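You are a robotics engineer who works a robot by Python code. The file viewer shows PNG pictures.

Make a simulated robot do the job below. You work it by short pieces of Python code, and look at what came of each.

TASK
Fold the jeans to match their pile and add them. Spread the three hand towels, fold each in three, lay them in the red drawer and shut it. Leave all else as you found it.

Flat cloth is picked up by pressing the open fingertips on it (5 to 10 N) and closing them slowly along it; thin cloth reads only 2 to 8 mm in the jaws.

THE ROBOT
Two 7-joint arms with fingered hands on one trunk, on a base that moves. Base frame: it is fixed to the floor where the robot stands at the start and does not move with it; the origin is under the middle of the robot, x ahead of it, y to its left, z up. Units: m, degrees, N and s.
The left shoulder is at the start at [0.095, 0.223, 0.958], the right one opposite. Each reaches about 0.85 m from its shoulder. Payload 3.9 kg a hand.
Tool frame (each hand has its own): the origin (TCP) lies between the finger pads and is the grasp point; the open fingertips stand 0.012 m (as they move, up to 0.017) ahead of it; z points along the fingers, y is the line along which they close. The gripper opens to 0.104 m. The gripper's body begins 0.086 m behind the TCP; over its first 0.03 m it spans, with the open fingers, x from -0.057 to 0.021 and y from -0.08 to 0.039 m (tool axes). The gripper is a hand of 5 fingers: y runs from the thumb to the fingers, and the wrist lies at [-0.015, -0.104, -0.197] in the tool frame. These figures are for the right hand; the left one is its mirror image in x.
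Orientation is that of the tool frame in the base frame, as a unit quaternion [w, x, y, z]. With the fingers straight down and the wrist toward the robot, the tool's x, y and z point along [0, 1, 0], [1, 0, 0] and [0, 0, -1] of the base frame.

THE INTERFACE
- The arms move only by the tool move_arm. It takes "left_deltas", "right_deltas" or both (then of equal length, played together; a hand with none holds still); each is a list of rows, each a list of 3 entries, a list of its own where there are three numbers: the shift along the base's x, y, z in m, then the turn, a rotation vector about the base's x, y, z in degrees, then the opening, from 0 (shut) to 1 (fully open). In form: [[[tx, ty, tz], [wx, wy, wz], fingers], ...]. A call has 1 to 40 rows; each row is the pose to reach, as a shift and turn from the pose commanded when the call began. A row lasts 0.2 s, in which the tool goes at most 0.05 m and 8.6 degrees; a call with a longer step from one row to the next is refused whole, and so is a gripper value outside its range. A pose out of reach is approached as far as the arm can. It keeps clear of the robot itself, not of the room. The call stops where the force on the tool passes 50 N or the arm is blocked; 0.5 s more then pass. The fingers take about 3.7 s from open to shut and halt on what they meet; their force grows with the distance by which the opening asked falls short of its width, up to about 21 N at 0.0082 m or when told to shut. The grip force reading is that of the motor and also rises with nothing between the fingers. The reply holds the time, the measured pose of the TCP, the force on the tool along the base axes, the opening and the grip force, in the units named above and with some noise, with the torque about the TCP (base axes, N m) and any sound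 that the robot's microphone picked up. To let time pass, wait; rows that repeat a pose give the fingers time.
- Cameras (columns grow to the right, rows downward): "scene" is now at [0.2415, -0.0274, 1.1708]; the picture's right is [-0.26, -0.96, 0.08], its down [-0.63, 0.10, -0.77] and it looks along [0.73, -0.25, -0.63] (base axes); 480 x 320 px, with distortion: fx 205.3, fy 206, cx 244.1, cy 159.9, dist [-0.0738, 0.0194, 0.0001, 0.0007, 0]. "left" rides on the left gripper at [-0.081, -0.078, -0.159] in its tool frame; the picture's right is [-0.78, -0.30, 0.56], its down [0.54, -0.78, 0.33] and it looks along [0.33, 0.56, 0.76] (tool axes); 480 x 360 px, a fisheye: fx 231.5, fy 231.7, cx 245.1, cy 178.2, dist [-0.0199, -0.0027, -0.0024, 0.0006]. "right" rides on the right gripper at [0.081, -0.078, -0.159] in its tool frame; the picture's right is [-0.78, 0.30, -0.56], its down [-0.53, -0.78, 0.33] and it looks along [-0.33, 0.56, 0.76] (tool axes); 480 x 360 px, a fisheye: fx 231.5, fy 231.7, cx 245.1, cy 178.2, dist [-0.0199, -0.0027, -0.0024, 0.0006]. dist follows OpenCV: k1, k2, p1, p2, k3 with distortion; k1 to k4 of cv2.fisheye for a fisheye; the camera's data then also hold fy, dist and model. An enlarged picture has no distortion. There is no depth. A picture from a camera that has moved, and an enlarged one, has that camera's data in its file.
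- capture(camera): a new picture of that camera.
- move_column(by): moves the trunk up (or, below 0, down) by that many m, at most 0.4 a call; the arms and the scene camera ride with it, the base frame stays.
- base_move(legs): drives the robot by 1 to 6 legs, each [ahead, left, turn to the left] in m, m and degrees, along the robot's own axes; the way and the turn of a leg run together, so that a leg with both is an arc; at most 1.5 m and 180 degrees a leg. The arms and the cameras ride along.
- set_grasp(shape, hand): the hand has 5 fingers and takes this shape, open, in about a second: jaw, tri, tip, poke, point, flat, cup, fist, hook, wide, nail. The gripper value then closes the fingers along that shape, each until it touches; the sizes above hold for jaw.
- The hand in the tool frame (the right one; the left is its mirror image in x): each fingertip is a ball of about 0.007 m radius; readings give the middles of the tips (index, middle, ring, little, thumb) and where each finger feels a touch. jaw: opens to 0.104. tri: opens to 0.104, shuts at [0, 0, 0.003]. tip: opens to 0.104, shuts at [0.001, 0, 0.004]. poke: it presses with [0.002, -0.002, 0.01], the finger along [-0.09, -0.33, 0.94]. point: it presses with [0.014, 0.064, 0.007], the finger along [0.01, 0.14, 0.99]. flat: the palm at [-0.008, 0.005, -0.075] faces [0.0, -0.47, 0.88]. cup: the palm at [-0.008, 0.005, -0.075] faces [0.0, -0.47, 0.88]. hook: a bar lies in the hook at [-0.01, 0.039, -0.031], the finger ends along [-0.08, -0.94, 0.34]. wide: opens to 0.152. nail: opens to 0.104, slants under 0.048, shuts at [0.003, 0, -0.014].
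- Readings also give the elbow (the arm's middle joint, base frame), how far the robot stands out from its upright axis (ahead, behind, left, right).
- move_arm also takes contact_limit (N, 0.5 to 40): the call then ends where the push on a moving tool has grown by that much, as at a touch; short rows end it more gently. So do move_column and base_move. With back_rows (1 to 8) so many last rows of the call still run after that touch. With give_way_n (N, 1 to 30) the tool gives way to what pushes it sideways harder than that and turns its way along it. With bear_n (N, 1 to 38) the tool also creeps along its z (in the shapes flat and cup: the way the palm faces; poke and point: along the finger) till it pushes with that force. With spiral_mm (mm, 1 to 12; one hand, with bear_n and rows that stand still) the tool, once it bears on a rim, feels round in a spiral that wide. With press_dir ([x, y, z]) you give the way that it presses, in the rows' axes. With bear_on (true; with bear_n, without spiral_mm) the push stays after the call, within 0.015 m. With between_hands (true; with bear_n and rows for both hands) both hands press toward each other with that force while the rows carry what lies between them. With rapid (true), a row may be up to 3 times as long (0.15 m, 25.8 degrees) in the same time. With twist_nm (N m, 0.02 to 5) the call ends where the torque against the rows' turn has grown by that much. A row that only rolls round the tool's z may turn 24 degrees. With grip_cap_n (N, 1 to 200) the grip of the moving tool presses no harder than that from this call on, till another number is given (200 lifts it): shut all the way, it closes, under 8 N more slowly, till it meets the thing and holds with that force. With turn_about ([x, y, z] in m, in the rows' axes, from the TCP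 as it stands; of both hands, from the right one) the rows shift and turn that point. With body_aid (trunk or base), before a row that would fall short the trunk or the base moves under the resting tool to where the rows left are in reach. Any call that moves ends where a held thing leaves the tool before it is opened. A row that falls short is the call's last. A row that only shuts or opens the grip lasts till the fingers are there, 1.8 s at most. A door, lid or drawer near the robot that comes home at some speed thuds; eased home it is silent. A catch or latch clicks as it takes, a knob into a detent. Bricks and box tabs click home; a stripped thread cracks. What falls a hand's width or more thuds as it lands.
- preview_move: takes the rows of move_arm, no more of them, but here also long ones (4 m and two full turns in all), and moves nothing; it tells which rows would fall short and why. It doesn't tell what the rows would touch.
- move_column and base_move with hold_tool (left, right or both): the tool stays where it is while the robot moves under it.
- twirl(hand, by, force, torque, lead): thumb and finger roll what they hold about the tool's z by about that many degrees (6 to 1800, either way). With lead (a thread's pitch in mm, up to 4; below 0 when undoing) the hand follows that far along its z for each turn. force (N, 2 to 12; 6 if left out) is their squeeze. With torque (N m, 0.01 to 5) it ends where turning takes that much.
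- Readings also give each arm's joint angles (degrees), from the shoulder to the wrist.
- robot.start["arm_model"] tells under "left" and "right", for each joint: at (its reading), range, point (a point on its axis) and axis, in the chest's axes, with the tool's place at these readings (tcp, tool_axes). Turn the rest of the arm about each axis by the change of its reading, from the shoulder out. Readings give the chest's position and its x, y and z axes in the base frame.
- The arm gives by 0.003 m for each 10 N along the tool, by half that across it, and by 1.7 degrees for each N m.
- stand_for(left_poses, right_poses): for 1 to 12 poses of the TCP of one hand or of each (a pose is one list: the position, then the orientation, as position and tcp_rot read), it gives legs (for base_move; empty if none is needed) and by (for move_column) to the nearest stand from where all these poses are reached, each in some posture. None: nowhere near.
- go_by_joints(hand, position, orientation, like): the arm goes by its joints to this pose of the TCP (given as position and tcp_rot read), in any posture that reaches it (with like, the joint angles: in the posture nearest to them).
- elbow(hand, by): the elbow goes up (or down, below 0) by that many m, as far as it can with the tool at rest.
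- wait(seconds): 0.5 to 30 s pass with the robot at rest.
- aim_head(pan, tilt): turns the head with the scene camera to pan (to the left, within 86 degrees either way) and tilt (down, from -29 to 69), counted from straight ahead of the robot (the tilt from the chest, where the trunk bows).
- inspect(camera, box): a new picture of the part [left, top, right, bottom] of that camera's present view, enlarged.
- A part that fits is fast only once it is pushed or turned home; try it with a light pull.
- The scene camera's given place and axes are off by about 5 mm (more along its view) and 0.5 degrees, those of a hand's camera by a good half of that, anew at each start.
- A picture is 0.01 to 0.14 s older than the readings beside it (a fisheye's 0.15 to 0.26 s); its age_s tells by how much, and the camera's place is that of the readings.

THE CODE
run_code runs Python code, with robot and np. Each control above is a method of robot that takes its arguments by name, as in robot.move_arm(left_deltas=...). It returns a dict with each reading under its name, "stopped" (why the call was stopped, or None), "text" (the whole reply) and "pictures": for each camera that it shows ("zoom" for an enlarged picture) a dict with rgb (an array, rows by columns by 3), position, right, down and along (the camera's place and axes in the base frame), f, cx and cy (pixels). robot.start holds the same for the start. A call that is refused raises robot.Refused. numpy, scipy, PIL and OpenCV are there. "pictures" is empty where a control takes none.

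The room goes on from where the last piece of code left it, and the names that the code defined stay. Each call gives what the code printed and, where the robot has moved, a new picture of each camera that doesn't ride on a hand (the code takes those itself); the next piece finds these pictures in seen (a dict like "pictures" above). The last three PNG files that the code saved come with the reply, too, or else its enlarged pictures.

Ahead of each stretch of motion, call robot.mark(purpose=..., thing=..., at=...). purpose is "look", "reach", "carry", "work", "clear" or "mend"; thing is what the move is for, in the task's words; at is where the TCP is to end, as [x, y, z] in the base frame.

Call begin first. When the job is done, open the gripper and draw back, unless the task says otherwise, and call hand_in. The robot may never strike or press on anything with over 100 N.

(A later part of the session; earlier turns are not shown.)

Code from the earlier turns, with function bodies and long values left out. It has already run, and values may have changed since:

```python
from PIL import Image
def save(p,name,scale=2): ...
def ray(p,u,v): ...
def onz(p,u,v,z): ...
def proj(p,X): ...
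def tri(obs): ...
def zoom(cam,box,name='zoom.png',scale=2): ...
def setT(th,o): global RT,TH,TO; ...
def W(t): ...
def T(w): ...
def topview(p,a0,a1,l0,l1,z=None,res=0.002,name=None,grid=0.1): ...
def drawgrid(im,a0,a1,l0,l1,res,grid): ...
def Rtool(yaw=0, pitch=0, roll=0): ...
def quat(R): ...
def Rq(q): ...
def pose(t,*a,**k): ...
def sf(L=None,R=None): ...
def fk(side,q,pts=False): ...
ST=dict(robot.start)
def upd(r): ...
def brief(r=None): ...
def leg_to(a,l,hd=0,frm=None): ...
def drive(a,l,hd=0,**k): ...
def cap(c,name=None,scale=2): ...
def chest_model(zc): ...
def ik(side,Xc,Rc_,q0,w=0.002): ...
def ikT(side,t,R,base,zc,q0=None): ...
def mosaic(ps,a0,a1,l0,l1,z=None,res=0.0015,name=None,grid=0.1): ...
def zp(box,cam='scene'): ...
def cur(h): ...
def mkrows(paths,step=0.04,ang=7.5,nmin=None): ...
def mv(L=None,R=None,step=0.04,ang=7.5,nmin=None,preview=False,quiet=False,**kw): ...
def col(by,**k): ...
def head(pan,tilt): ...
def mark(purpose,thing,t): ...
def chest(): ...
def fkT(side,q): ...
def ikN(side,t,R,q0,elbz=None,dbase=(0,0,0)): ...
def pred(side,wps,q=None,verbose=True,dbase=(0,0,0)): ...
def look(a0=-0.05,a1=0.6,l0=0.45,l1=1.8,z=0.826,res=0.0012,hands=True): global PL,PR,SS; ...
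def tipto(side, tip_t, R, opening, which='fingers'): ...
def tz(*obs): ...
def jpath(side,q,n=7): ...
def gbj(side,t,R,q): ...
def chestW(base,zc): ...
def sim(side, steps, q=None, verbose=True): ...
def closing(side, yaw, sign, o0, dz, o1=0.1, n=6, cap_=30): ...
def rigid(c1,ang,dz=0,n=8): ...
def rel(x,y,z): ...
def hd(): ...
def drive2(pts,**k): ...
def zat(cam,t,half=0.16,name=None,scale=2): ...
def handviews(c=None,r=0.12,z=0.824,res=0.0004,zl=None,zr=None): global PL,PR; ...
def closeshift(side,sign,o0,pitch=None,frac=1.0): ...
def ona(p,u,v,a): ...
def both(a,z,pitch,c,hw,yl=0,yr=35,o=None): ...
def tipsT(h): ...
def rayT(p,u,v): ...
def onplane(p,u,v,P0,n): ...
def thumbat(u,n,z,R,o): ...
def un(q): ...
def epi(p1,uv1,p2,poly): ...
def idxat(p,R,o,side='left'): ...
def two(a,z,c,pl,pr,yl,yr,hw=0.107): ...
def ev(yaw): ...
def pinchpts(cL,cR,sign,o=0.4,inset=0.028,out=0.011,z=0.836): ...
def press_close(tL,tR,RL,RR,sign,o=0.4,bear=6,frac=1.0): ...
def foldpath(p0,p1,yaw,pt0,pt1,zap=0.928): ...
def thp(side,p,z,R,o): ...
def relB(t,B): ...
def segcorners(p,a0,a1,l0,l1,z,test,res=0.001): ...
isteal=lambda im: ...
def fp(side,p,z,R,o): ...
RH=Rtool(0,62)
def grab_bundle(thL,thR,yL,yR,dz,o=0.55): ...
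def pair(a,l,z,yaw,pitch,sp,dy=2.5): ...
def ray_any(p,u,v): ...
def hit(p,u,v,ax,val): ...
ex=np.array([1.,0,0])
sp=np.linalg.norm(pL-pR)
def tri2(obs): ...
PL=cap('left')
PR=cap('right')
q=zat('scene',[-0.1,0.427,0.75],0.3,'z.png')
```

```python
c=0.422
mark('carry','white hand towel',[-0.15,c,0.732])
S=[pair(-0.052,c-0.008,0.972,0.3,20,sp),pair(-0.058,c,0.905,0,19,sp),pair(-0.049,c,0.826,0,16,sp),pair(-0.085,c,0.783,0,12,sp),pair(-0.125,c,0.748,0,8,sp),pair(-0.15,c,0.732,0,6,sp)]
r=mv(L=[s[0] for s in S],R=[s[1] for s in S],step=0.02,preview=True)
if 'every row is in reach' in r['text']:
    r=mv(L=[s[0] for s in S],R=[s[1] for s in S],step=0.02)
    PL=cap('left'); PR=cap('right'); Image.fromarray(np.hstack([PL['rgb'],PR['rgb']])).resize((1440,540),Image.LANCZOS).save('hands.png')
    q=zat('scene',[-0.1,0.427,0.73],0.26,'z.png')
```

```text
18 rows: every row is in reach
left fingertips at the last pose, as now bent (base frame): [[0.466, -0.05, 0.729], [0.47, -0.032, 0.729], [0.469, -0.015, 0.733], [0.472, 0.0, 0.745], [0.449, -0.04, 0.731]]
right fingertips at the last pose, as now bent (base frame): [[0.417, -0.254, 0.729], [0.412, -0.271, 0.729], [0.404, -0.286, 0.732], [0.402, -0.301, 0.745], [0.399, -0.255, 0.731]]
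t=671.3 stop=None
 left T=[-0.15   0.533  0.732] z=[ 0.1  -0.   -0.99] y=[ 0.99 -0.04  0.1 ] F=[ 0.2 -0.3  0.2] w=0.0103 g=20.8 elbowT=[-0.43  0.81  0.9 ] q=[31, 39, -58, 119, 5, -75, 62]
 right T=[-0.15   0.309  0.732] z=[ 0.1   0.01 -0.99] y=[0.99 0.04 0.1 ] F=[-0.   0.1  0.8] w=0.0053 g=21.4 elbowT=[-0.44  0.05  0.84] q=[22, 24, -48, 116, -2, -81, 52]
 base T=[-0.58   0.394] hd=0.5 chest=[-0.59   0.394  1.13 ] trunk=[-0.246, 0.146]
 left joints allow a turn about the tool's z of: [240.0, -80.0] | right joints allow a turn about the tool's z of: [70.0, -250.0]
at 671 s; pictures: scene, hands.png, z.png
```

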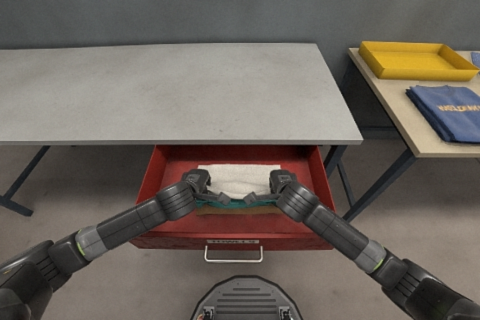

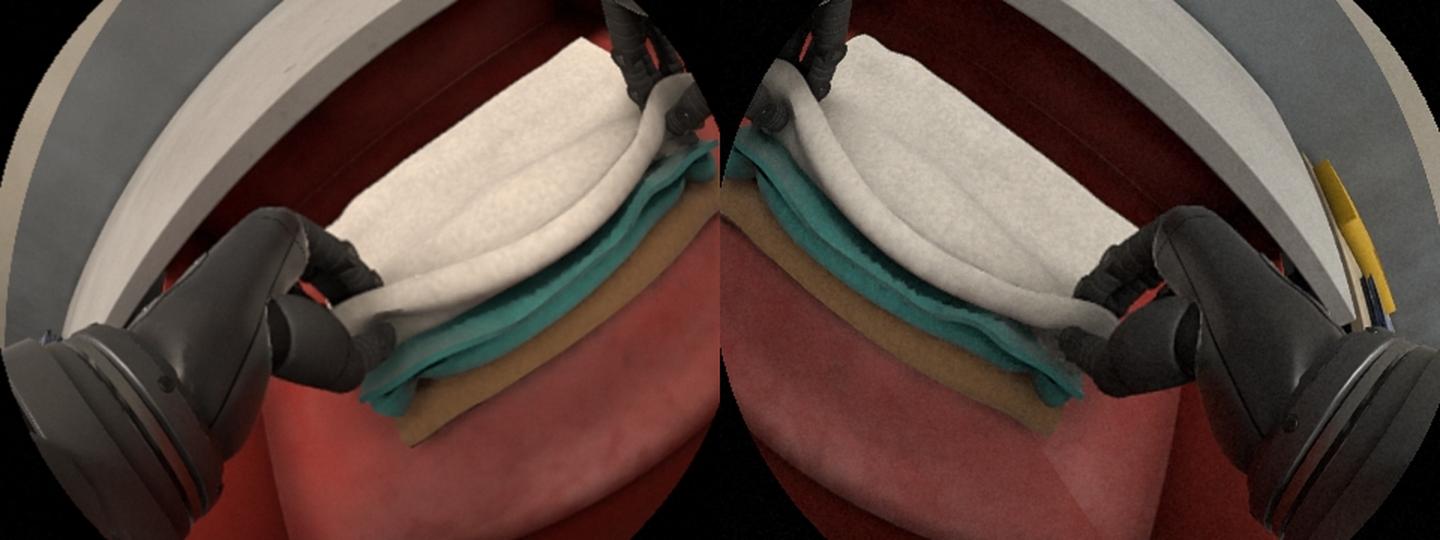

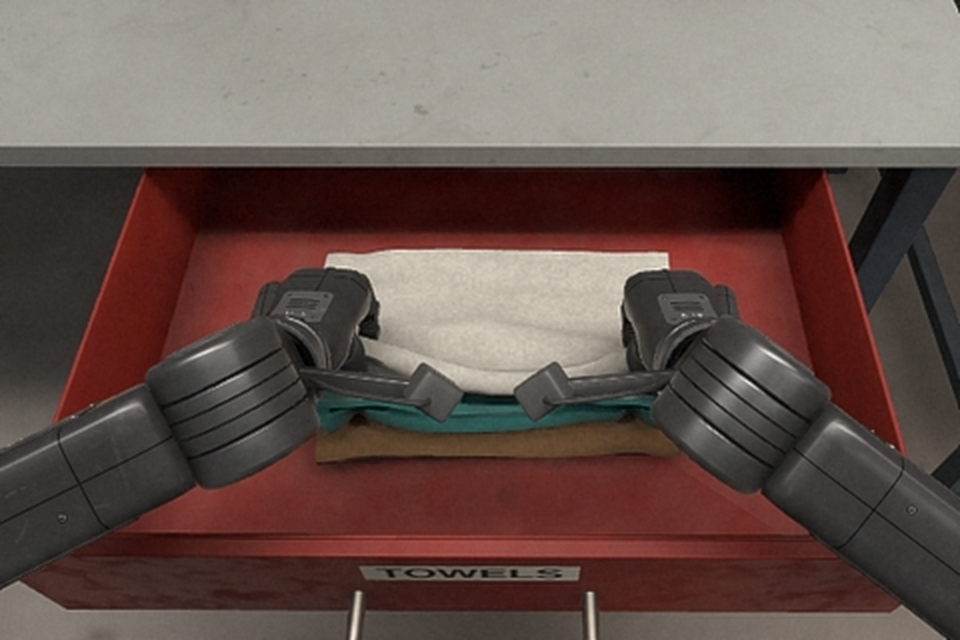

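```python
print(hit(q,500/2,250/2,2,0.71),hit(q,328/2,254/2,2,0.71),hit(q,668/2,254/2,2,0.71))
pL=cur('left')[0];pR=cur('right')[0]
Lw=[fp('left',pL+0.006*ex,0.723,Rtool(-2,2),0.35),fp('left',pL+0.006*ex,0.721,Rtool(-2,2),0.82)]
Rw=[fp('right',pR+0.006*ex,0.723,Rtool(2,2),0.35),fp('right',pR+0.006*ex,0.721,Rtool(2,2),0.82)]
print([np.round(w[0],3) for w in Lw],[np.round(w[0],3) for w in Rw])
mark('clear','white hand towel',Rw[-1][0])
r=mv(L=Lw,R=Rw,nmin=[6,8])
print(ST.get('left_touch'),ST.get('right_touch'))
PL=cap('left'); PR=cap('right'); Image.fromarray(np.hstack([PL['rgb'],PR['rgb']])).resize((1440,540),Image.LANCZOS).save('hands.png')
q=zat('scene',[-0.1,0.427,0.73],0.26,'z.png')
```

```text
[-0.017  0.415  0.71 ] [-0.023  0.57   0.71 ] [-0.02   0.264  0.71 ]
[array([-0.169,  0.531,  0.733]), array([-0.194,  0.532,  0.73 ])] [array([-0.17 ,  0.311,  0.733]), array([-0.194,  0.31 ,  0.73 ])]
t=674.6 stop=None
 left T=[-0.194  0.532  0.731] z=[ 0.04 -0.   -1.  ] y=[ 1.   -0.04  0.04] F=[ 0.4 -0.2 -0.1] w=0.0866 g=0.0 elbowT=[-0.44  0.82  0.9 ] q=[28, 41, -58, 125, 6, -80, 63]
 right T=[-0.194  0.31   0.731] z=[ 0.04 -0.   -1.  ] y=[1.   0.04 0.04] F=[-0.4 -0.2  0.6] w=0.0868 g=0.2 elbowT=[-0.46  0.05  0.84] q=[18, 25, -49, 122, -3, -86, 52]
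 base T=[-0.58   0.394] hd=0.5 chest=[-0.59   0.394  1.13 ] trunk=[-0.246, 0.146]
 left joints allow a turn about the tool's z of: [250.0, -70.0] | right joints allow a turn about the tool's z of: [60.0, -260.0]
[None, None, None, None, [-0.0028, -0.0442, 0.0117]] [None, None, None, None, [0.0037, -0.0432, 0.0117]]
at 675 s; pictures: scene, hands.png, z.png
```

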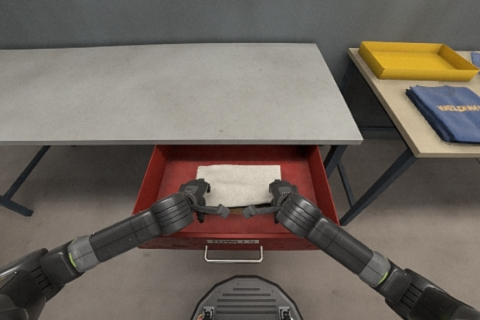

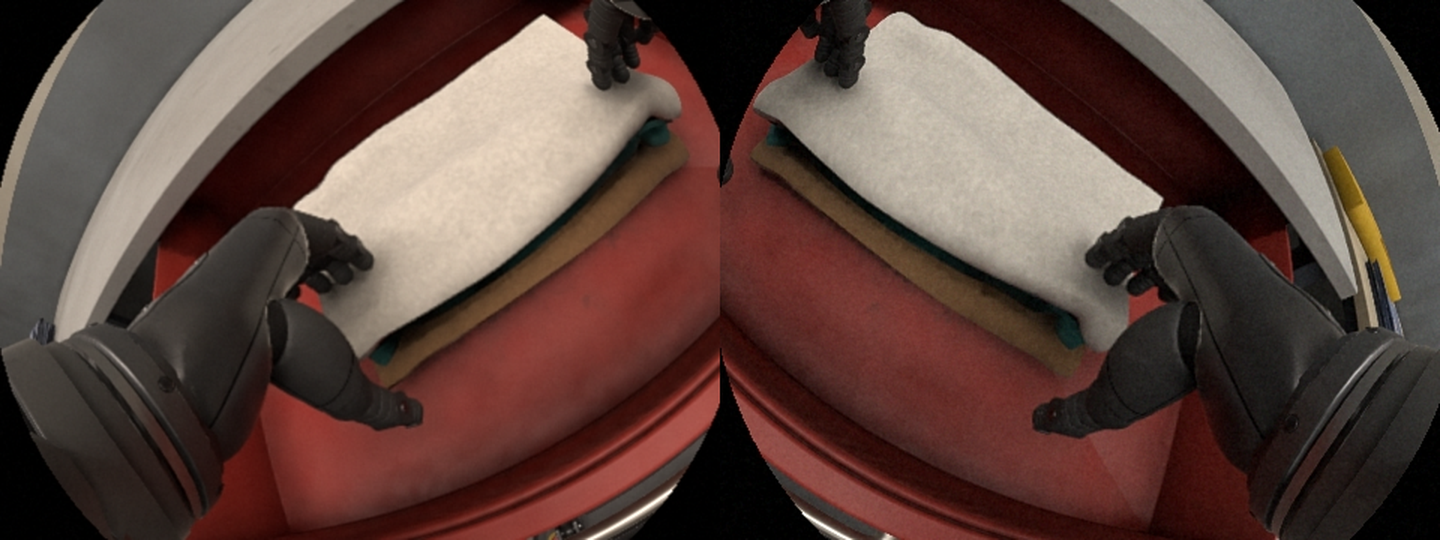

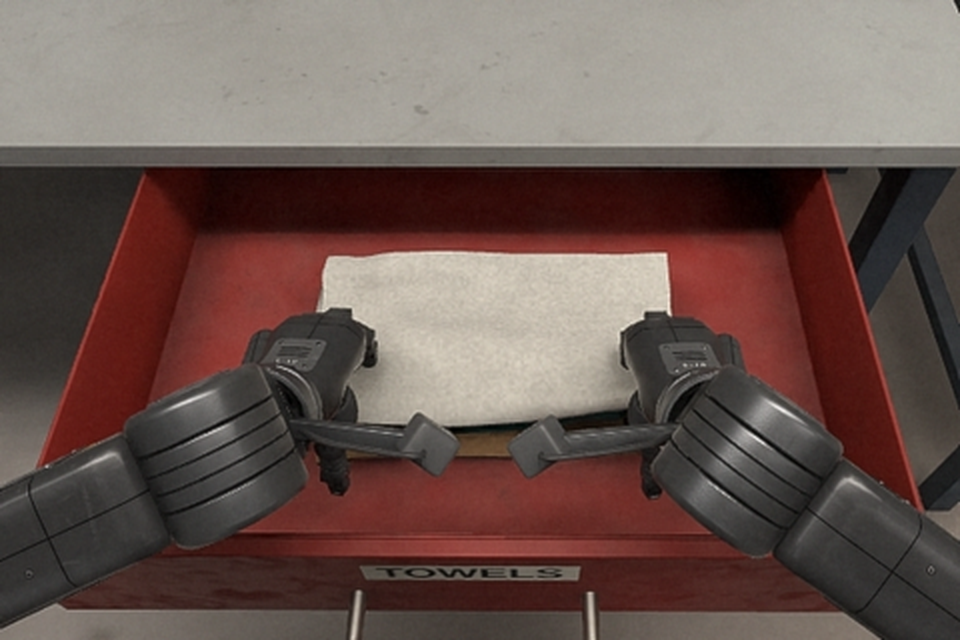

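```python
pL=cur('left')[0];pR=cur('right')[0]
Lo=[(pL+[0.003,0,0.04],Rtool(-2,3),None),((-0.15,0.555,0.835),Rtool(-4,12),None),((-0.09,0.58,0.885),Rtool(-5,20),None)]
Ro=[(pR+[0.003,0,0.04],Rtool(2,3),None),((-0.15,0.28,0.835),Rtool(2,14),0.65),((-0.08,0.245,0.875),Rtool(0,28),0.45)]
qL=pred('left',Lo); qR=pred('right',Ro)
for B in [(-0.68,0.62),(-0.72,0.60),(-0.72,0.56)]:
    db=np.array([B[0]+0.58,B[1]-0.394,0]); print(B)
    pred('right',[((-0.26,0.445,0.85),Rtool(0,48)),((-0.33,0.44,0.83),Rtool(0,62)),((-0.364,0.438,0.78),Rtool(0,64)),((-0.365,0.436,0.706),RH),((-0.342,0.436,0.698),RH),((-0.18,0.436,0.698),RH),((-0.005,0.436,0.698),RH)],q=qR,dbase=db)
```

```text
left [-0.191  0.532  0.771] q [ 32  41 -57 129  10 -86  63] err 0.0 0.0 elbow [-0.429  0.821  0.902]
left [-0.15   0.555  0.835] q [ 36  46 -52 132  13 -82  60] err 0.0 0.0 elbow [-0.42   0.844  0.93 ]
left [-0.09   0.58   0.885] q [ 41  49 -47 128  16 -74  56] err 0.0 0.0 elbow [-0.41   0.856  0.953]
right [-0.191  0.31   0.771] q [ 22  24 -47 127  -1 -93  51] err 0.0 0.0 elbow [-0.445  0.051  0.842]
right [-0.15   0.28   0.835] q [ 25  29 -43 132  -1 -90  49] err 0.0 0.0 elbow [-0.43   0.026  0.86 ]
right [-0.08   0.245  0.875] q [ 27  33 -39 127  -6 -76  51] err 0.0 0.0 elbow [-0.424  0.005  0.875]
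(-0.68, 0.62)
right [-0.26   0.445  0.85 ] q [ -1  43 -40 134 -51 -57  77] err 0.0 0.0 elbow [-0.654  0.186  0.878]
right [-0.33  0.44  0.83] q [-13  46 -48 128 -91 -63 105] err 0.0 0.0 elbow [-0.705  0.171  0.897]
right [-0.364  0.438  0.78 ] q [ -15   45  -53  118 -103  -69  117] err 0.0 0.0 elbow [-0.718  0.178  0.894]
right [-0.365  0.436  0.706] q [ -12   40  -56  102 -106  -70  126] err 0.0 0.0 elbow [-0.713  0.201  0.873]
right [-0.342  0.436  0.698] q [  -9   38  -55   99 -105  -68  127] err 0.0 0.0 elbow [-0.701  0.208  0.866]
right [-0.18   0.436  0.698] q [ 10  30 -51  84 -97 -54 130] err 0.0 0.0 elbow [-0.605  0.246  0.841]
right [-0.005  0.436  0.698] q [  38   15  -56   42 -103  -46  151] err 0.0 0.0 elbow [-0.463  0.33   0.867]
(-0.72, 0.6)
right [-0.26   0.445  0.85 ] q [  7  37 -42 128 -46 -57  72] err 0.0 0.0 elbow [-0.659  0.193  0.859]
right [-0.33  0.44  0.83] q [ -5  41 -49 124 -86 -59 101] err 0.0 0.0 elbow [-0.719  0.175  0.872]
right [-0.364  0.438  0.78 ] q [ -9  40 -53 115 -99 -65 113] err 0.0 0.0 elbow [-0.734  0.178  0.872]
right [-0.365  0.436  0.706] q [  -6   36  -56  100 -103  -67  123] err 0.0 0.0 elbow [-0.728  0.198  0.856]
right [-0.342  0.436  0.698] q [  -3   35  -56   97 -102  -65  125] err 0.0 0.0 elbow [-0.715  0.205  0.85 ]
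right [-0.18   0.436  0.698] q [ 17  26 -53  77 -96 -52 130] err 0.0 0.0 elbow [-0.612  0.25   0.836]
right [-0.005  0.436  0.698] q [  50    0  -67    8 -107  -51  170] err 0.0005 0.1 elbow [-0.451  0.399  0.904]
(-0.72, 0.56)
right [-0.26   0.445  0.85 ] q [ 11  31 -48 126 -49 -61  70] err 0.0 0.0 elbow [-0.64   0.182  0.844]
right [-0.33  0.44  0.83] q [  0  36 -56 123 -85 -63  95] err 0.0 0.0 elbow [-0.696  0.159  0.853]
right [-0.364  0.438  0.78 ] q [ -3  36 -61 114 -97 -69 107] err 0.0 0.0 elbow [-0.714  0.16   0.853]
right [-0.365  0.436  0.706] q [  -2   32  -63   99 -100  -70  118] err 0.0 0.0 elbow [-0.709  0.178  0.842]
right [-0.342  0.436  0.698] q [  1  31 -62  95 -99 -69 120] err 0.0 0.0 elbow [-0.696  0.186  0.837]
right [-0.18   0.436  0.698] q [ 20  22 -58  75 -92 -56 126] err 0.0 0.0 elbow [-0.596  0.23   0.833]
right [-0.005  0.436  0.698] q [  50   -4  -68    7 -102  -51  166] err 0.003 0.6 elbow [-0.451  0.381  0.907]
at 675 s; pictures: none, as the robot has not moved
```

```python
mark('clear','white hand towel',Ro[-1][0])
r=mv(L=Lo,R=Ro,step=0.03,preview=True)
if 'every row is in reach' in r['text']:
    r=mv(L=Lo,R=Ro,step=0.03)
    PL=cap('left'); PR=cap('right'); Image.fromarray(np.hstack([PL['rgb'],PR['rgb']])).resize((1440,540),Image.LANCZOS).save('hands.png')
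    q=zat('scene',[-0.14,0.427,0.73],0.3,'z.png')
```

```text
8 rows: every row is in reach
left fingertips at the last pose, as now bent (base frame): [[0.566, -0.027, 0.898], [0.57, -0.011, 0.897], [0.575, 0.006, 0.902], [0.572, 0.021, 0.915], [0.477, 0.007, 0.864]]
right fingertips at the last pose, as now bent (base frame): [[0.505, -0.34, 0.895], [0.501, -0.357, 0.895], [0.495, -0.373, 0.898], [0.485, -0.385, 0.911], [0.416, -0.327, 0.849]]
t=677.4 stop=None
 left T=[-0.09   0.58   0.885] z=[ 0.34 -0.03 -0.94] y=[ 0.94 -0.08  0.34] F=[-0.1 -0.2  0.5] w=0.0868 g=0.0 elbowT=[-0.41  0.86  0.96] q=[41, 49, -47, 128, 16, -73, 56]
 right T=[-0.08   0.245  0.874] z=[ 0.46 -0.   -0.89] y=[ 0.89 -0.    0.46] F=[ 0.3 -1.2 -0.2] w=0.0460 g=0.2 elbowT=[-0.42  0.    0.88] q=[27, 33, -39, 127, -6, -76, 51]
 base T=[-0.58   0.394] hd=0.5 chest=[-0.589  0.394  1.13 ] trunk=[-0.246, 0.146]
 left joints allow a turn about the tool's z of: [240.0, -50.0] | right joints allow a turn about the tool's z of: [80.0, -290.0]
at 677 s; pictures: scene, hands.png, z.png
```

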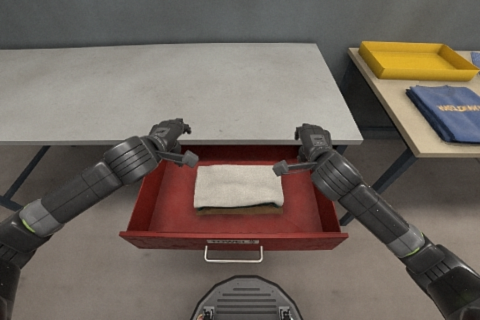

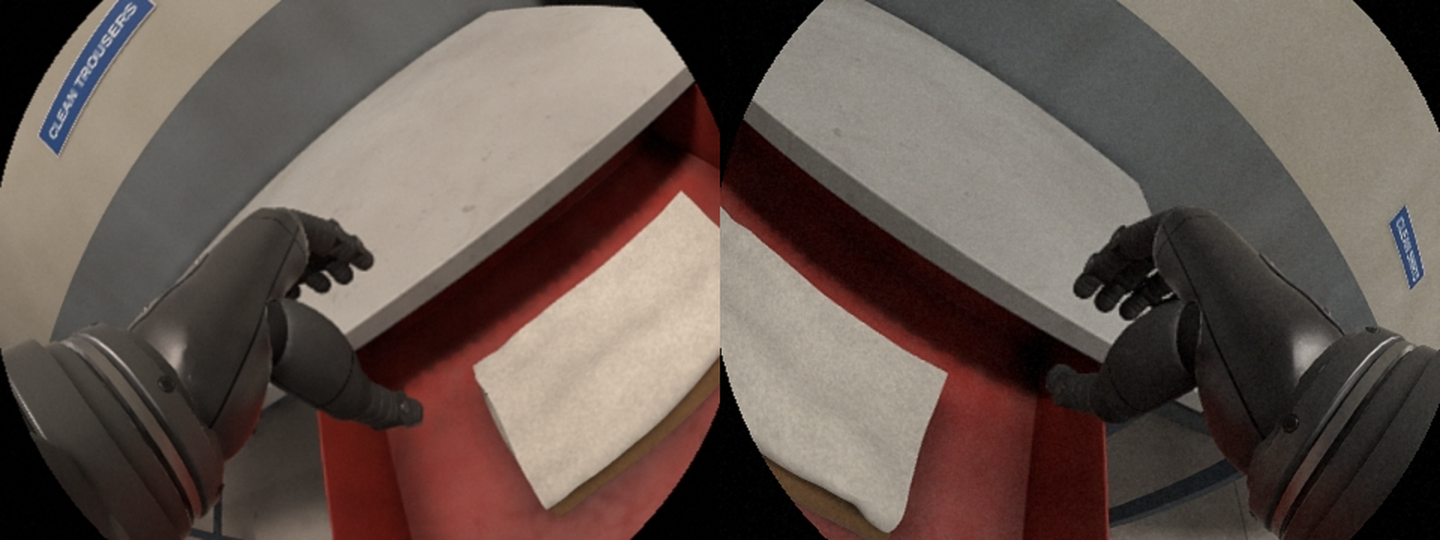

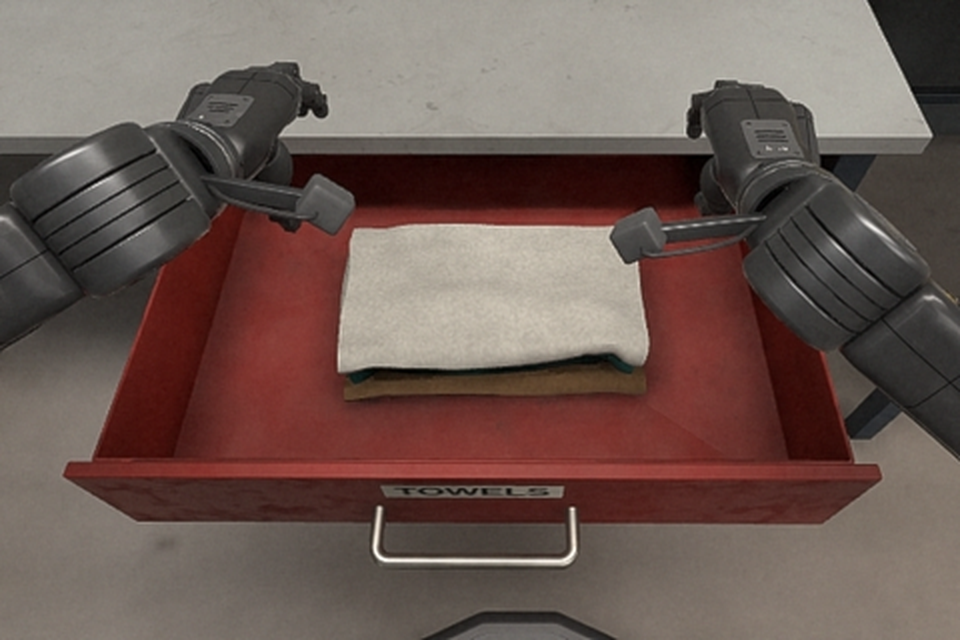

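```python
print('FL',tri2([(q,351/2,229/2),(PL,474/1.5,368/1.5)]))
print('NL',tri2([(q,338/2,372/2),(PL,547/1.5,508/1.5)]))
print('FR',tri2([(PL,682/1.5,191/1.5),(PR,(947-720)/1.5,373/1.5)]))
print('NR',tri2([(q,643/2,364/2),(PR,(894-720)/1.5,529/1.5)]))
for nm,(u,v) in dict(hL=(378,556),hR=(573,557),hM=(475,561)).items(): print(nm,hit(q,u/2,v/2,2,0.702))
for nm,(u,v) in dict(fL=(64,474),fR=(880,478)).items(): print(nm,hit(q,u/2,v/2,2,0.785))
print('edge',hit(q,450/2,137/2,2,0.819),hit(q,930/2,135/2,2,0.819))
```

```text
FL (array([-0.048,  0.567,  0.736]), [0.0024, 0.0024])
NL (array([-0.196,  0.56 ,  0.719]), [0.0023, 0.0023])
FR (array([-0.039,  0.279,  0.726]), [0.0004, 0.0004])
NR (array([-0.189,  0.28 ,  0.727]), [0.0026, 0.0026])
hL [-0.347  0.505  0.702]
hR [-0.347  0.347  0.702]
hM [-0.35   0.426  0.702]
fL [-0.31   0.733  0.785]
fR [-0.307  0.121  0.785]
edge [0.007 0.461 0.819] [ 0.015 -0.013  0.819]
at 677 s; pictures: none, as the robot has not moved
```

```python
mark('reach','red drawer handle',[-0.342,0.44,0.698])
r=drive(-0.678,0.62,0)
SS=cap('scene','scene.png')
q=zat('scene',[-0.3,0.427,0.73],0.3,'z.png')
path=[((-0.26,0.45,0.855),Rtool(0,48),0.36),((-0.335,0.442,0.835),Rtool(0,62),0.33),((-0.372,0.44,0.785),Rtool(0,64),0.33),((-0.378,0.44,0.712),RH,0.33)]
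r=mv(R=path,step=0.035,preview=True)
```

```text
t=679.7 stop=None
 left T=[-0.188  0.8    0.884] z=[ 0.34 -0.03 -0.94] y=[ 0.94 -0.09  0.34] F=[ 0.1 -0.1  0.6] w=0.0868 g=0.2 elbowT=[-0.5   1.08  0.96] q=[41, 49, -47, 128, 16, -73, 56]
 right T=[-0.18   0.466  0.875] z=[ 0.46 -0.   -0.89] y=[ 0.89 -0.01  0.46] F=[ 0.2 -1.   0.1] w=0.0462 g=0.0 elbowT=[-0.52  0.23  0.88] q=[27, 33, -39, 127, -6, -77, 51]
 base T=[-0.681  0.616] hd=0.1 chest=[-0.689  0.618  1.13 ] trunk=[-0.246, 0.146]
11 rows: every row is in reach
right fingertips at the last pose, as now bent (base frame): [[0.228, -0.079, 0.737], [0.225, -0.095, 0.737], [0.218, -0.111, 0.739], [0.206, -0.123, 0.747], [0.198, -0.078, 0.683]]
at 680 s; pictures: scene, scene.png, z.png
```

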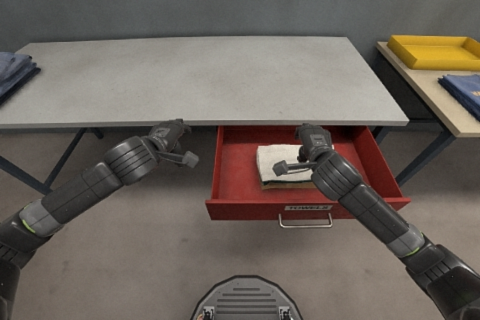

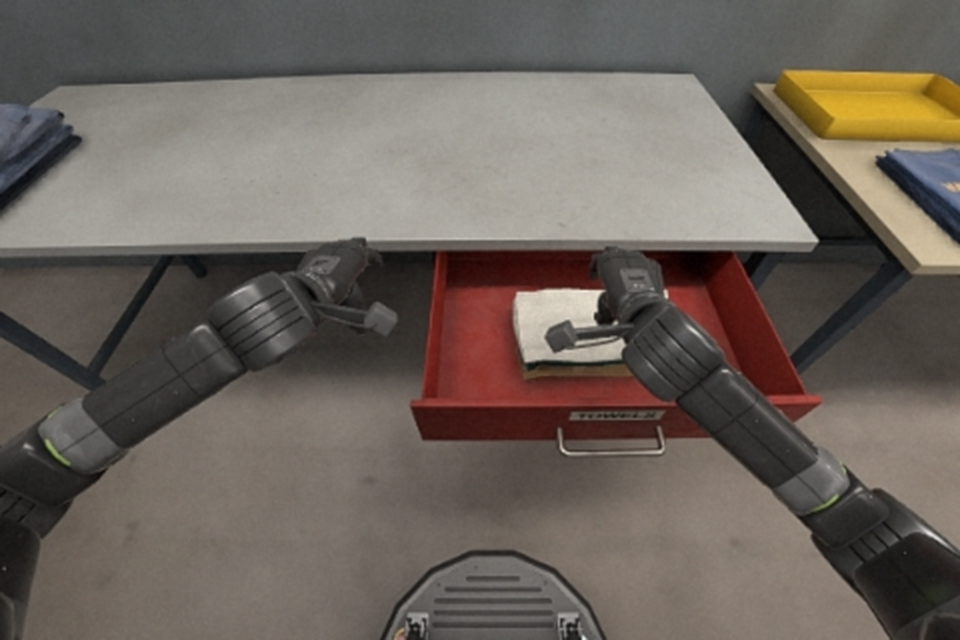

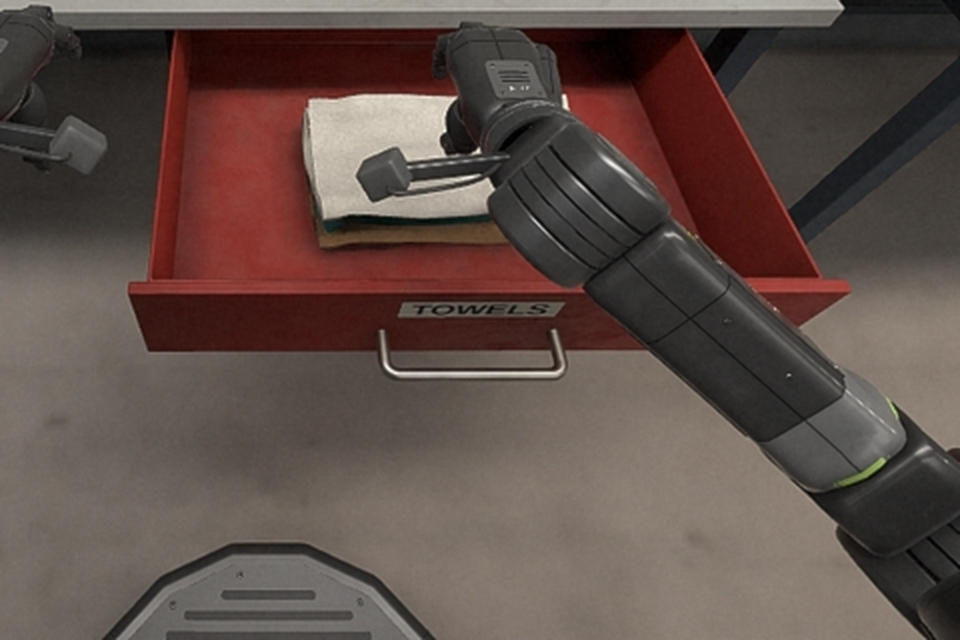

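```python
for nm,(u,v) in dict(hL=(388,370),hR=(561,370),hM=(475,374)).items(): print(nm,hit(q,u/2,v/2,2,0.702))
for nm,(u,v) in dict(fL=(129,292),fR=(850,292)).items(): print(nm,hit(q,u/2,v/2,2,0.785))
path=[((-0.26,0.45,0.855),Rtool(0,48),0.38),((-0.335,0.442,0.835),Rtool(0,62),0.35),((-0.368,0.44,0.78),Rtool(0,64),0.35),((-0.37,0.44,0.706),RH,0.35)]
r=mv(R=path,step=0.035)
PR=cap('right','r.png')
q=zat('scene',[-0.35,0.427,0.71],0.15,'z.png')
```

```text
hL [-0.346  0.502  0.702]
hR [-0.345  0.344  0.702]
hM [-0.349  0.424  0.702]
fL [-0.309  0.731  0.785]
fR [-0.307  0.116  0.785]
t=682.3 stop=None
 left T=[-0.189  0.8    0.885] z=[ 0.34 -0.03 -0.94] y=[ 0.94 -0.09  0.34] F=[ 0.2 -0.2  0.3] w=0.0868 g=0.0 elbowT=[-0.5   1.08  0.96] q=[41, 49, -47, 128, 16, -73, 56]
 right T=[-0.371  0.439  0.706] z=[ 0.89  0.01 -0.47] y=[ 0.47 -0.    0.89] F=[ 0.3 -1.6 -0.2] w=0.0376 g=0.0 elbowT=[-0.73  0.21  0.87] q=[-16, 37, -51, 102, -110, -67, 126]
 base T=[-0.681  0.616] hd=0.1 chest=[-0.69   0.617  1.13 ] trunk=[-0.246, 0.146]
 right joints allow a turn about the tool's z of: [90.0, -80.0]
at 682 s; pictures: scene, r.png, z.png
```

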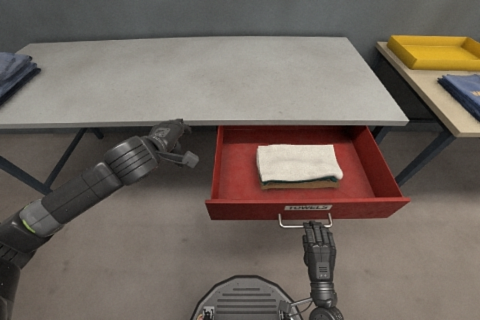

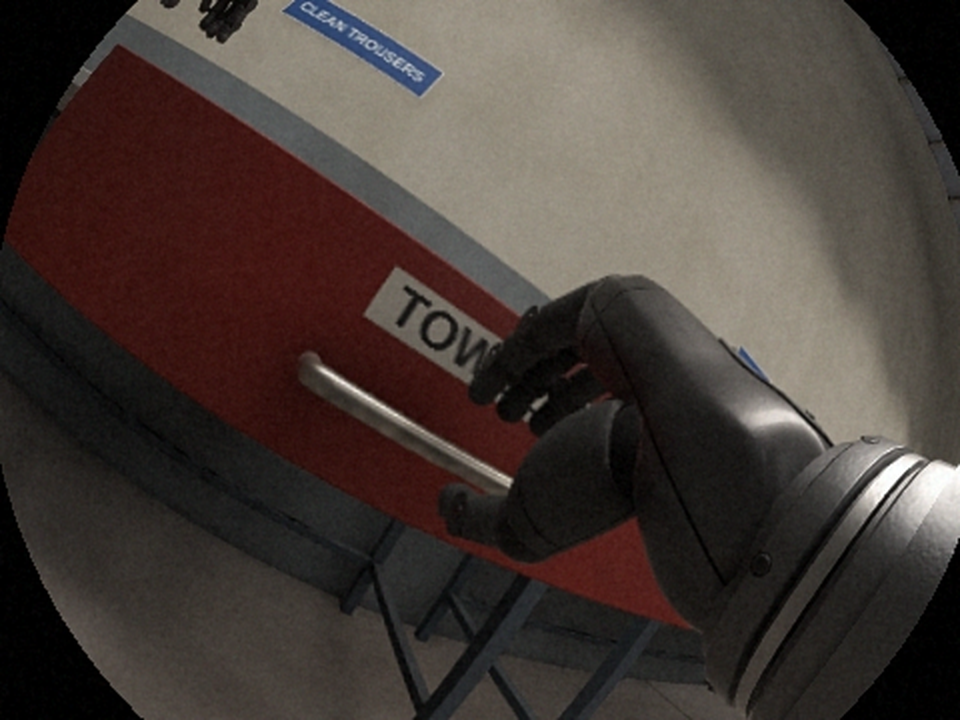

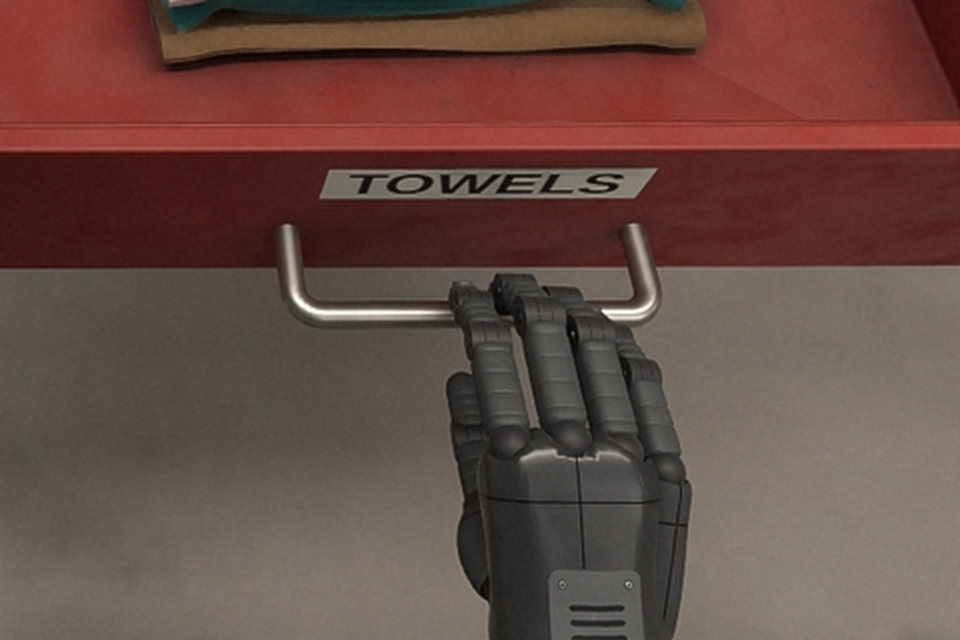

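```python
mark('reach','red drawer handle',[-0.343,0.44,0.698])
r=mv(R=[((-0.343,0.44,0.6985),RH,0.3),(None,None,0.0)],step=0.015,nmin=[2,6],grip_cap_n=200)
print(r.get('right_touch'), r['right_force'])
PR=cap('right','r.png')
q=zat('scene',[-0.35,0.427,0.71],0.15,'z.png')
```

```text
t=686.3 stop=None
 left T=[-0.189  0.8    0.885] z=[ 0.34 -0.03 -0.94] y=[ 0.94 -0.09  0.34] F=[ 0.  -0.2  0.5] w=0.0868 g=0.1 elbowT=[-0.5   1.08  0.96] q=[41, 49, -47, 128, 16, -73, 56]
 right T=[-0.343  0.44   0.697] z=[ 0.88 -0.   -0.47] y=[0.47 0.01 0.88] F=[-1.2  0.5 -1.3] w=0.0053 g=21.1 elbowT=[-0.72  0.22  0.86] q=[-12, 35, -50, 99, -108, -64, 126]
 base T=[-0.681  0.616] hd=0.1 chest=[-0.689  0.617  1.13 ] trunk=[-0.246, 0.146]
 right_touch: [-, -, -, [-0.0431, 0.0082, -0.012], [0.0009, -0.0006, -0.0055]] | right joints allow a turn about the tool's z of: [120.0, -80.0]
[None, None, None, [-0.0431, 0.0082, -0.012], [0.0009, -0.0006, -0.0055]] [-1.1, 0.8, -1.3]
at 686 s; pictures: scene, r.png, z.png
```

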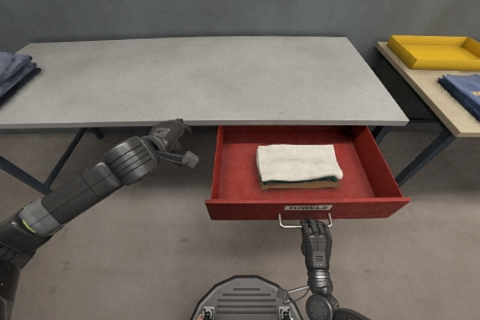

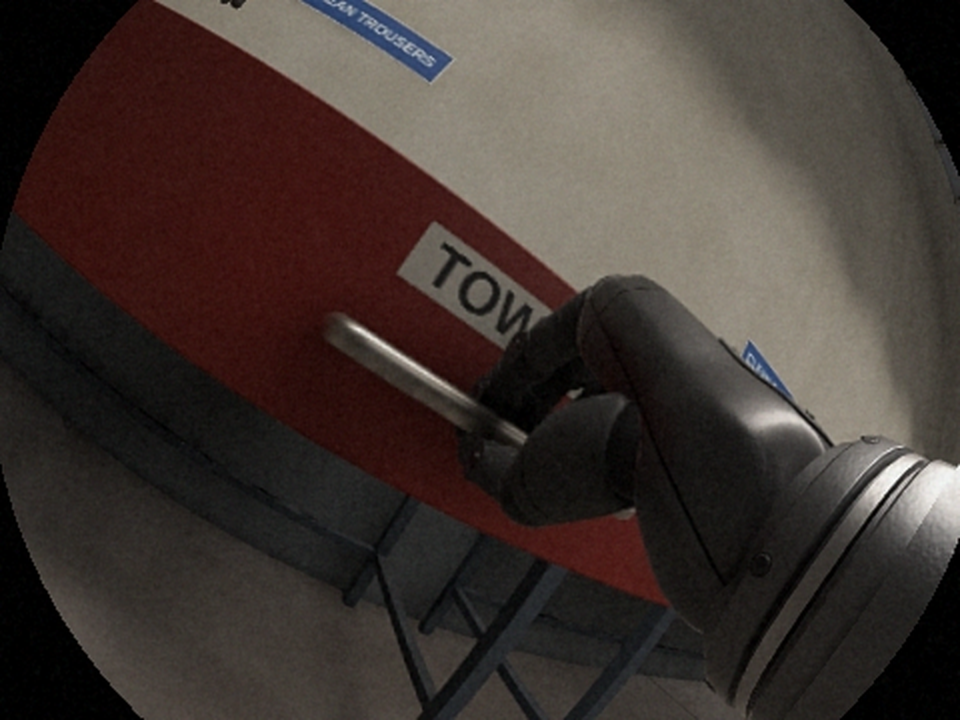

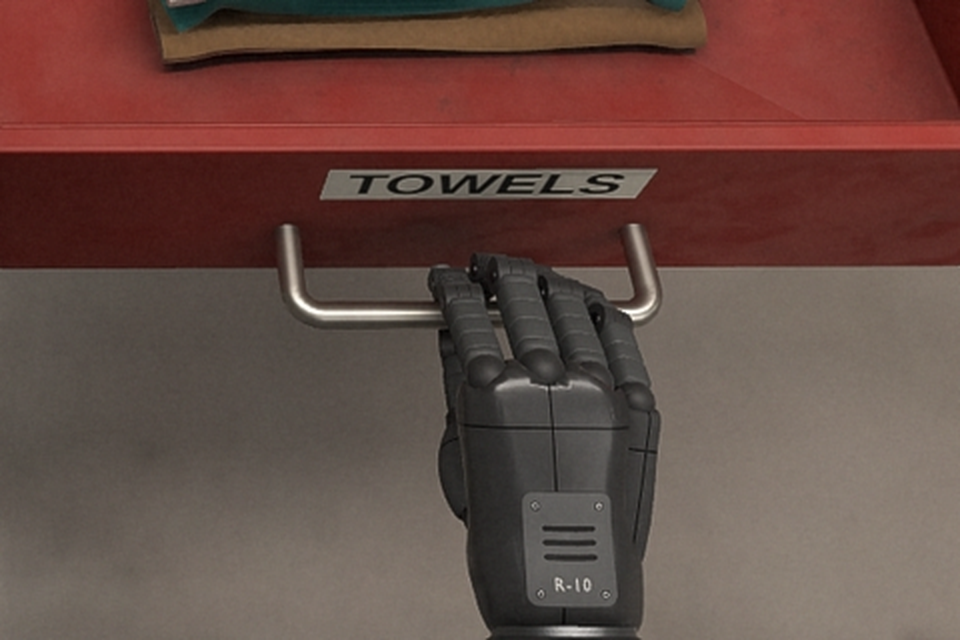

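```python
mark('work','red drawer',[-0.0135,0.44,0.698])
pth=[((-0.333,0.44,0.6985),RH,None),((-0.30,0.44,0.6985),RH,None),((-0.075,0.44,0.6985),RH,None),((-0.045,0.44,0.6985),RH,None)]
r=mv(R=pth,step=0.025,nmin=[1,2,9,2],preview=True)
if 'every row is in reach' in r['text']:
    r=mv(R=pth,step=0.025,nmin=[1,2,9,2],give_way_n=8)
    print(r['text'])
    PR=cap('right','r.png')
    q=zat('scene',[-0.04,0.427,0.73],0.36,'z.png')
```

```text
14 rows: every row is in reach
right fingertips at the last pose, as now bent (base frame): [[0.542, -0.149, 0.704], [0.537, -0.165, 0.703], [0.534, -0.182, 0.704], [0.522, -0.195, 0.717], [0.536, -0.154, 0.696]]
t=687.5 stop=stopped in row 4 (right hand): the held thing left the tool; the commanded pose is now the measured one
 left T=[-0.189  0.8    0.885] z=[ 0.34 -0.03 -0.94] y=[ 0.94 -0.09  0.34] F=[0.1 0.1 0.2] w=0.0868 g=0.0 elbowT=[-0.5   1.08  0.96] q=[41, 49, -47, 128, 16, -73, 56]
 right T=[-0.321  0.44   0.696] z=[ 0.89 -0.   -0.47] y=[0.47 0.   0.89] F=[ 3.9 -0.7 -0.1] w=0.0042 g=21.0 elbowT=[-0.7   0.22  0.86] q=[-9, 34, -50, 97, -107, -63, 127]
 base T=[-0.681  0.616] hd=0.1 chest=[-0.689  0.617  1.13 ] trunk=[-0.246, 0.146]
 right_touch: [-, -, -, [-0.043, 0.0086, -0.0134], [0.0008, 0.0004, -0.0048]] | right joints allow a turn about the tool's z of: [130.0, -80.0] | stopped in row 4 (right hand): the held thing left the tool; the commanded pose is now the measured one
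time: 687.5
left_position: [0.4734, 0.2293, 0.8847]
left_tcp_rot: [0.139, 0.796, 0.58, 0.102]
left_force: [0.1, 0.1, 0.2]
left_torque: [-0.02, 0.05, -0.02]
left_width: 0.0868
left_gripper_force: 0.0
left_shape: jaw
left_fingertips: [[-0.0062, 0.0497, 0.0036], [0.0109, 0.0491, 0.0042], [0.0285, 0.05, 0.0004], [0.0414, 0.0474, -0.0153], [-0.0011, -0.0511, 0.0032]]
left_joint angles: [41.5, 49.2, -47.7, 128.1, 16.0, -73.7, 56.4]
left_elbow: [0.226, 0.571, 0.956]
right_position: [0.2652, -0.0932, 0.6959]
right_tcp_rot: [0.404, 0.668, 0.536, 0.323]
right_force: [3.7, -1.5, -0.1]
right_torque: [-0.12, -0.02, 0.27]
right_width: 0.0042
right_gripper_force: 21.0
right_shape: jaw
right_fingertips: [[0.0041, 0.0064, 0.0024], [-0.0113, 0.0048, 0.0015], [-0.0285, 0.0048, 0.0014], [-0.0437, 0.0139, -0.0121], [0.0002, -0.0018, -0.0004]]
right_touch: [-, -, -, [-0.043, 0.0086, -0.0134], [0.0008, 0.0004, -0.0048]]
right_joint angles: [-9.7, 34.5, -50.3, 97.6, -107.5, -63.3, 127.8]
right_elbow: [-0.155, -0.224, 0.855]
right joints allow a turn about the tool's z of: [130.0, -80.0]
trunk travel left (down, up): [-0.246, 0.146]
robot x, y, heading: [-0.0469, 0.1574, -12.5]
stands out: [0.56, 0.4, 0.54, 0.48]
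chest position: [-0.0547, 0.1601, 1.1305]
chest axes: [[0.9741, -0.2125, -0.0773], [0.2131, 0.977, -0.0001], [0.0755, -0.0164, 0.997]]
head pan, tilt: [-0.1, 47.9]
stopped in row 4 (right hand): the held thing left the tool; the commanded pose is now the measured one
at 688 s; pictures: scene, r.png, z.png
```

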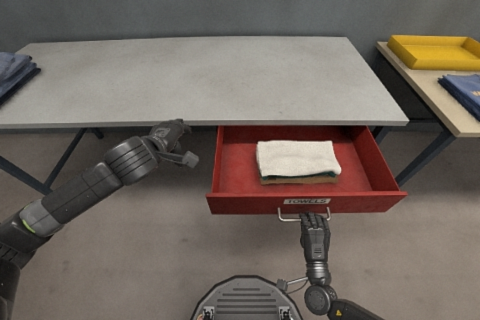

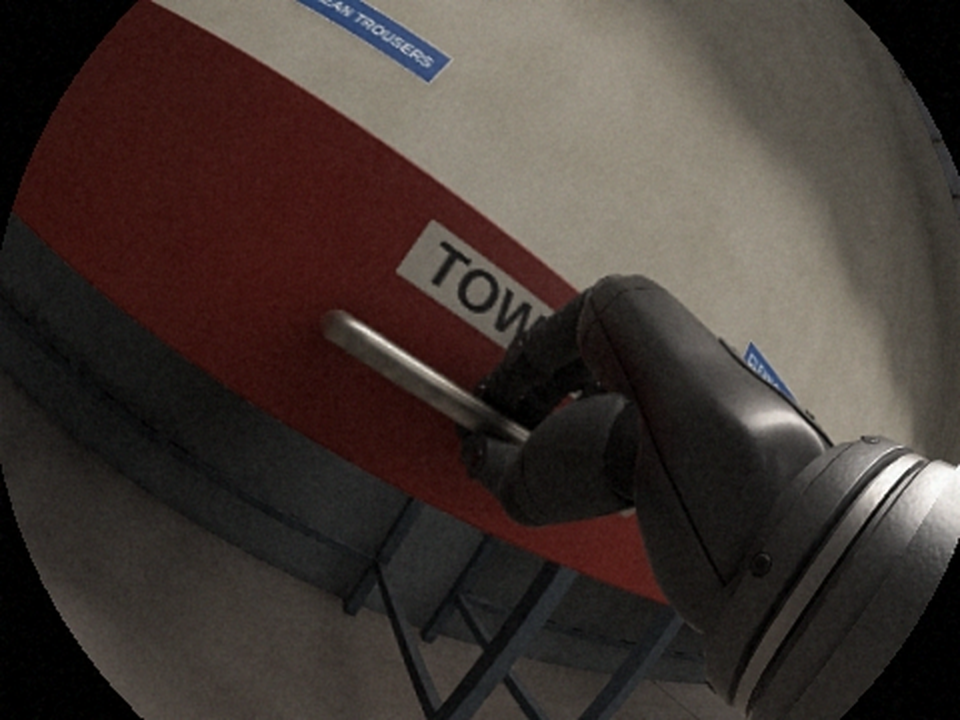

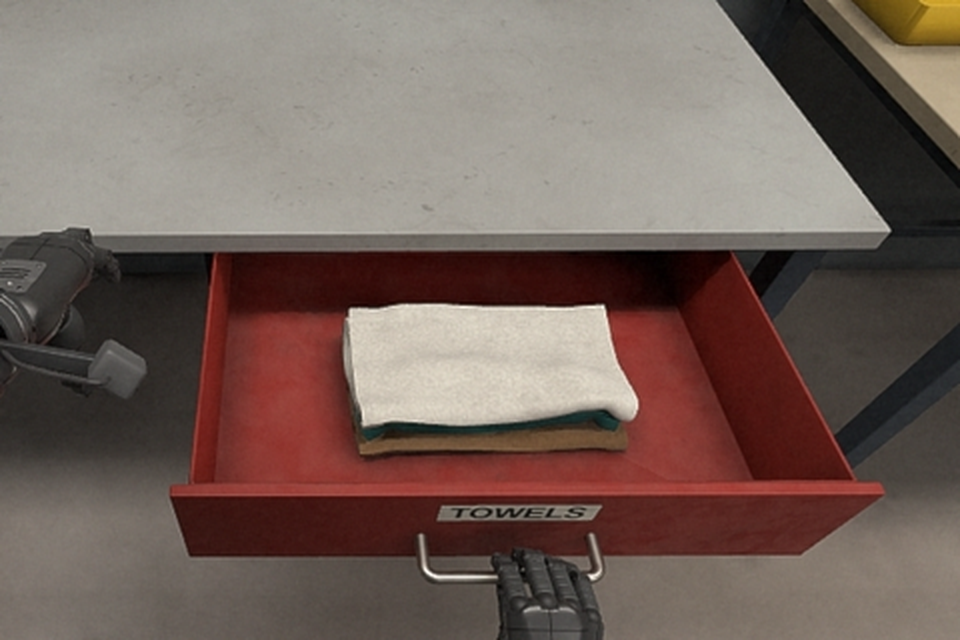

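```python
mark('work','red drawer',[-0.0135,0.44,0.698])
pth=[((-0.31,0.44,0.697),RH,None),((-0.275,0.44,0.697),RH,None),((-0.075,0.44,0.697),RH,None),((-0.045,0.44,0.697),RH,None)]
r=mv(R=pth,step=0.025,nmin=[1,2,8,2],give_way_n=8)
PR=cap('right','r.png')
q=zat('scene',[-0.04,0.427,0.73],0.36,'z.png')
```

```text
t=688.8 stop=stopped in row 4 (right hand): the held thing left the tool; the commanded pose is now the measured one
 left T=[-0.189  0.8    0.885] z=[ 0.34 -0.03 -0.94] y=[ 0.94 -0.09  0.34] F=[-0.2 -0.4  0.5] w=0.0868 g=0.0 elbowT=[-0.5   1.08  0.96] q=[41, 49, -47, 128, 16, -73, 56]
 right T=[-0.299  0.441  0.694] z=[ 0.89  0.   -0.46] y=[0.46 0.   0.89] F=[ 4.  -1.4 -0.2] w=0.0025 g=21.2 elbowT=[-0.69  0.23  0.85] q=[-6, 33, -49, 95, -106, -61, 128]
 base T=[-0.681  0.616] hd=0.1 chest=[-0.689  0.617  1.13 ] trunk=[-0.246, 0.146]
 right_touch: [-, -, [-0.0277, 0.0063, -0.0114], [-0.043, 0.0085, -0.0134], -] | right joints allow a turn about the tool's z of: [120.0, -80.0] | stopped in row 4 (right hand): the held thing left the tool; the commanded pose is now the measured one
at 689 s; pictures: scene, r.png, z.png
```

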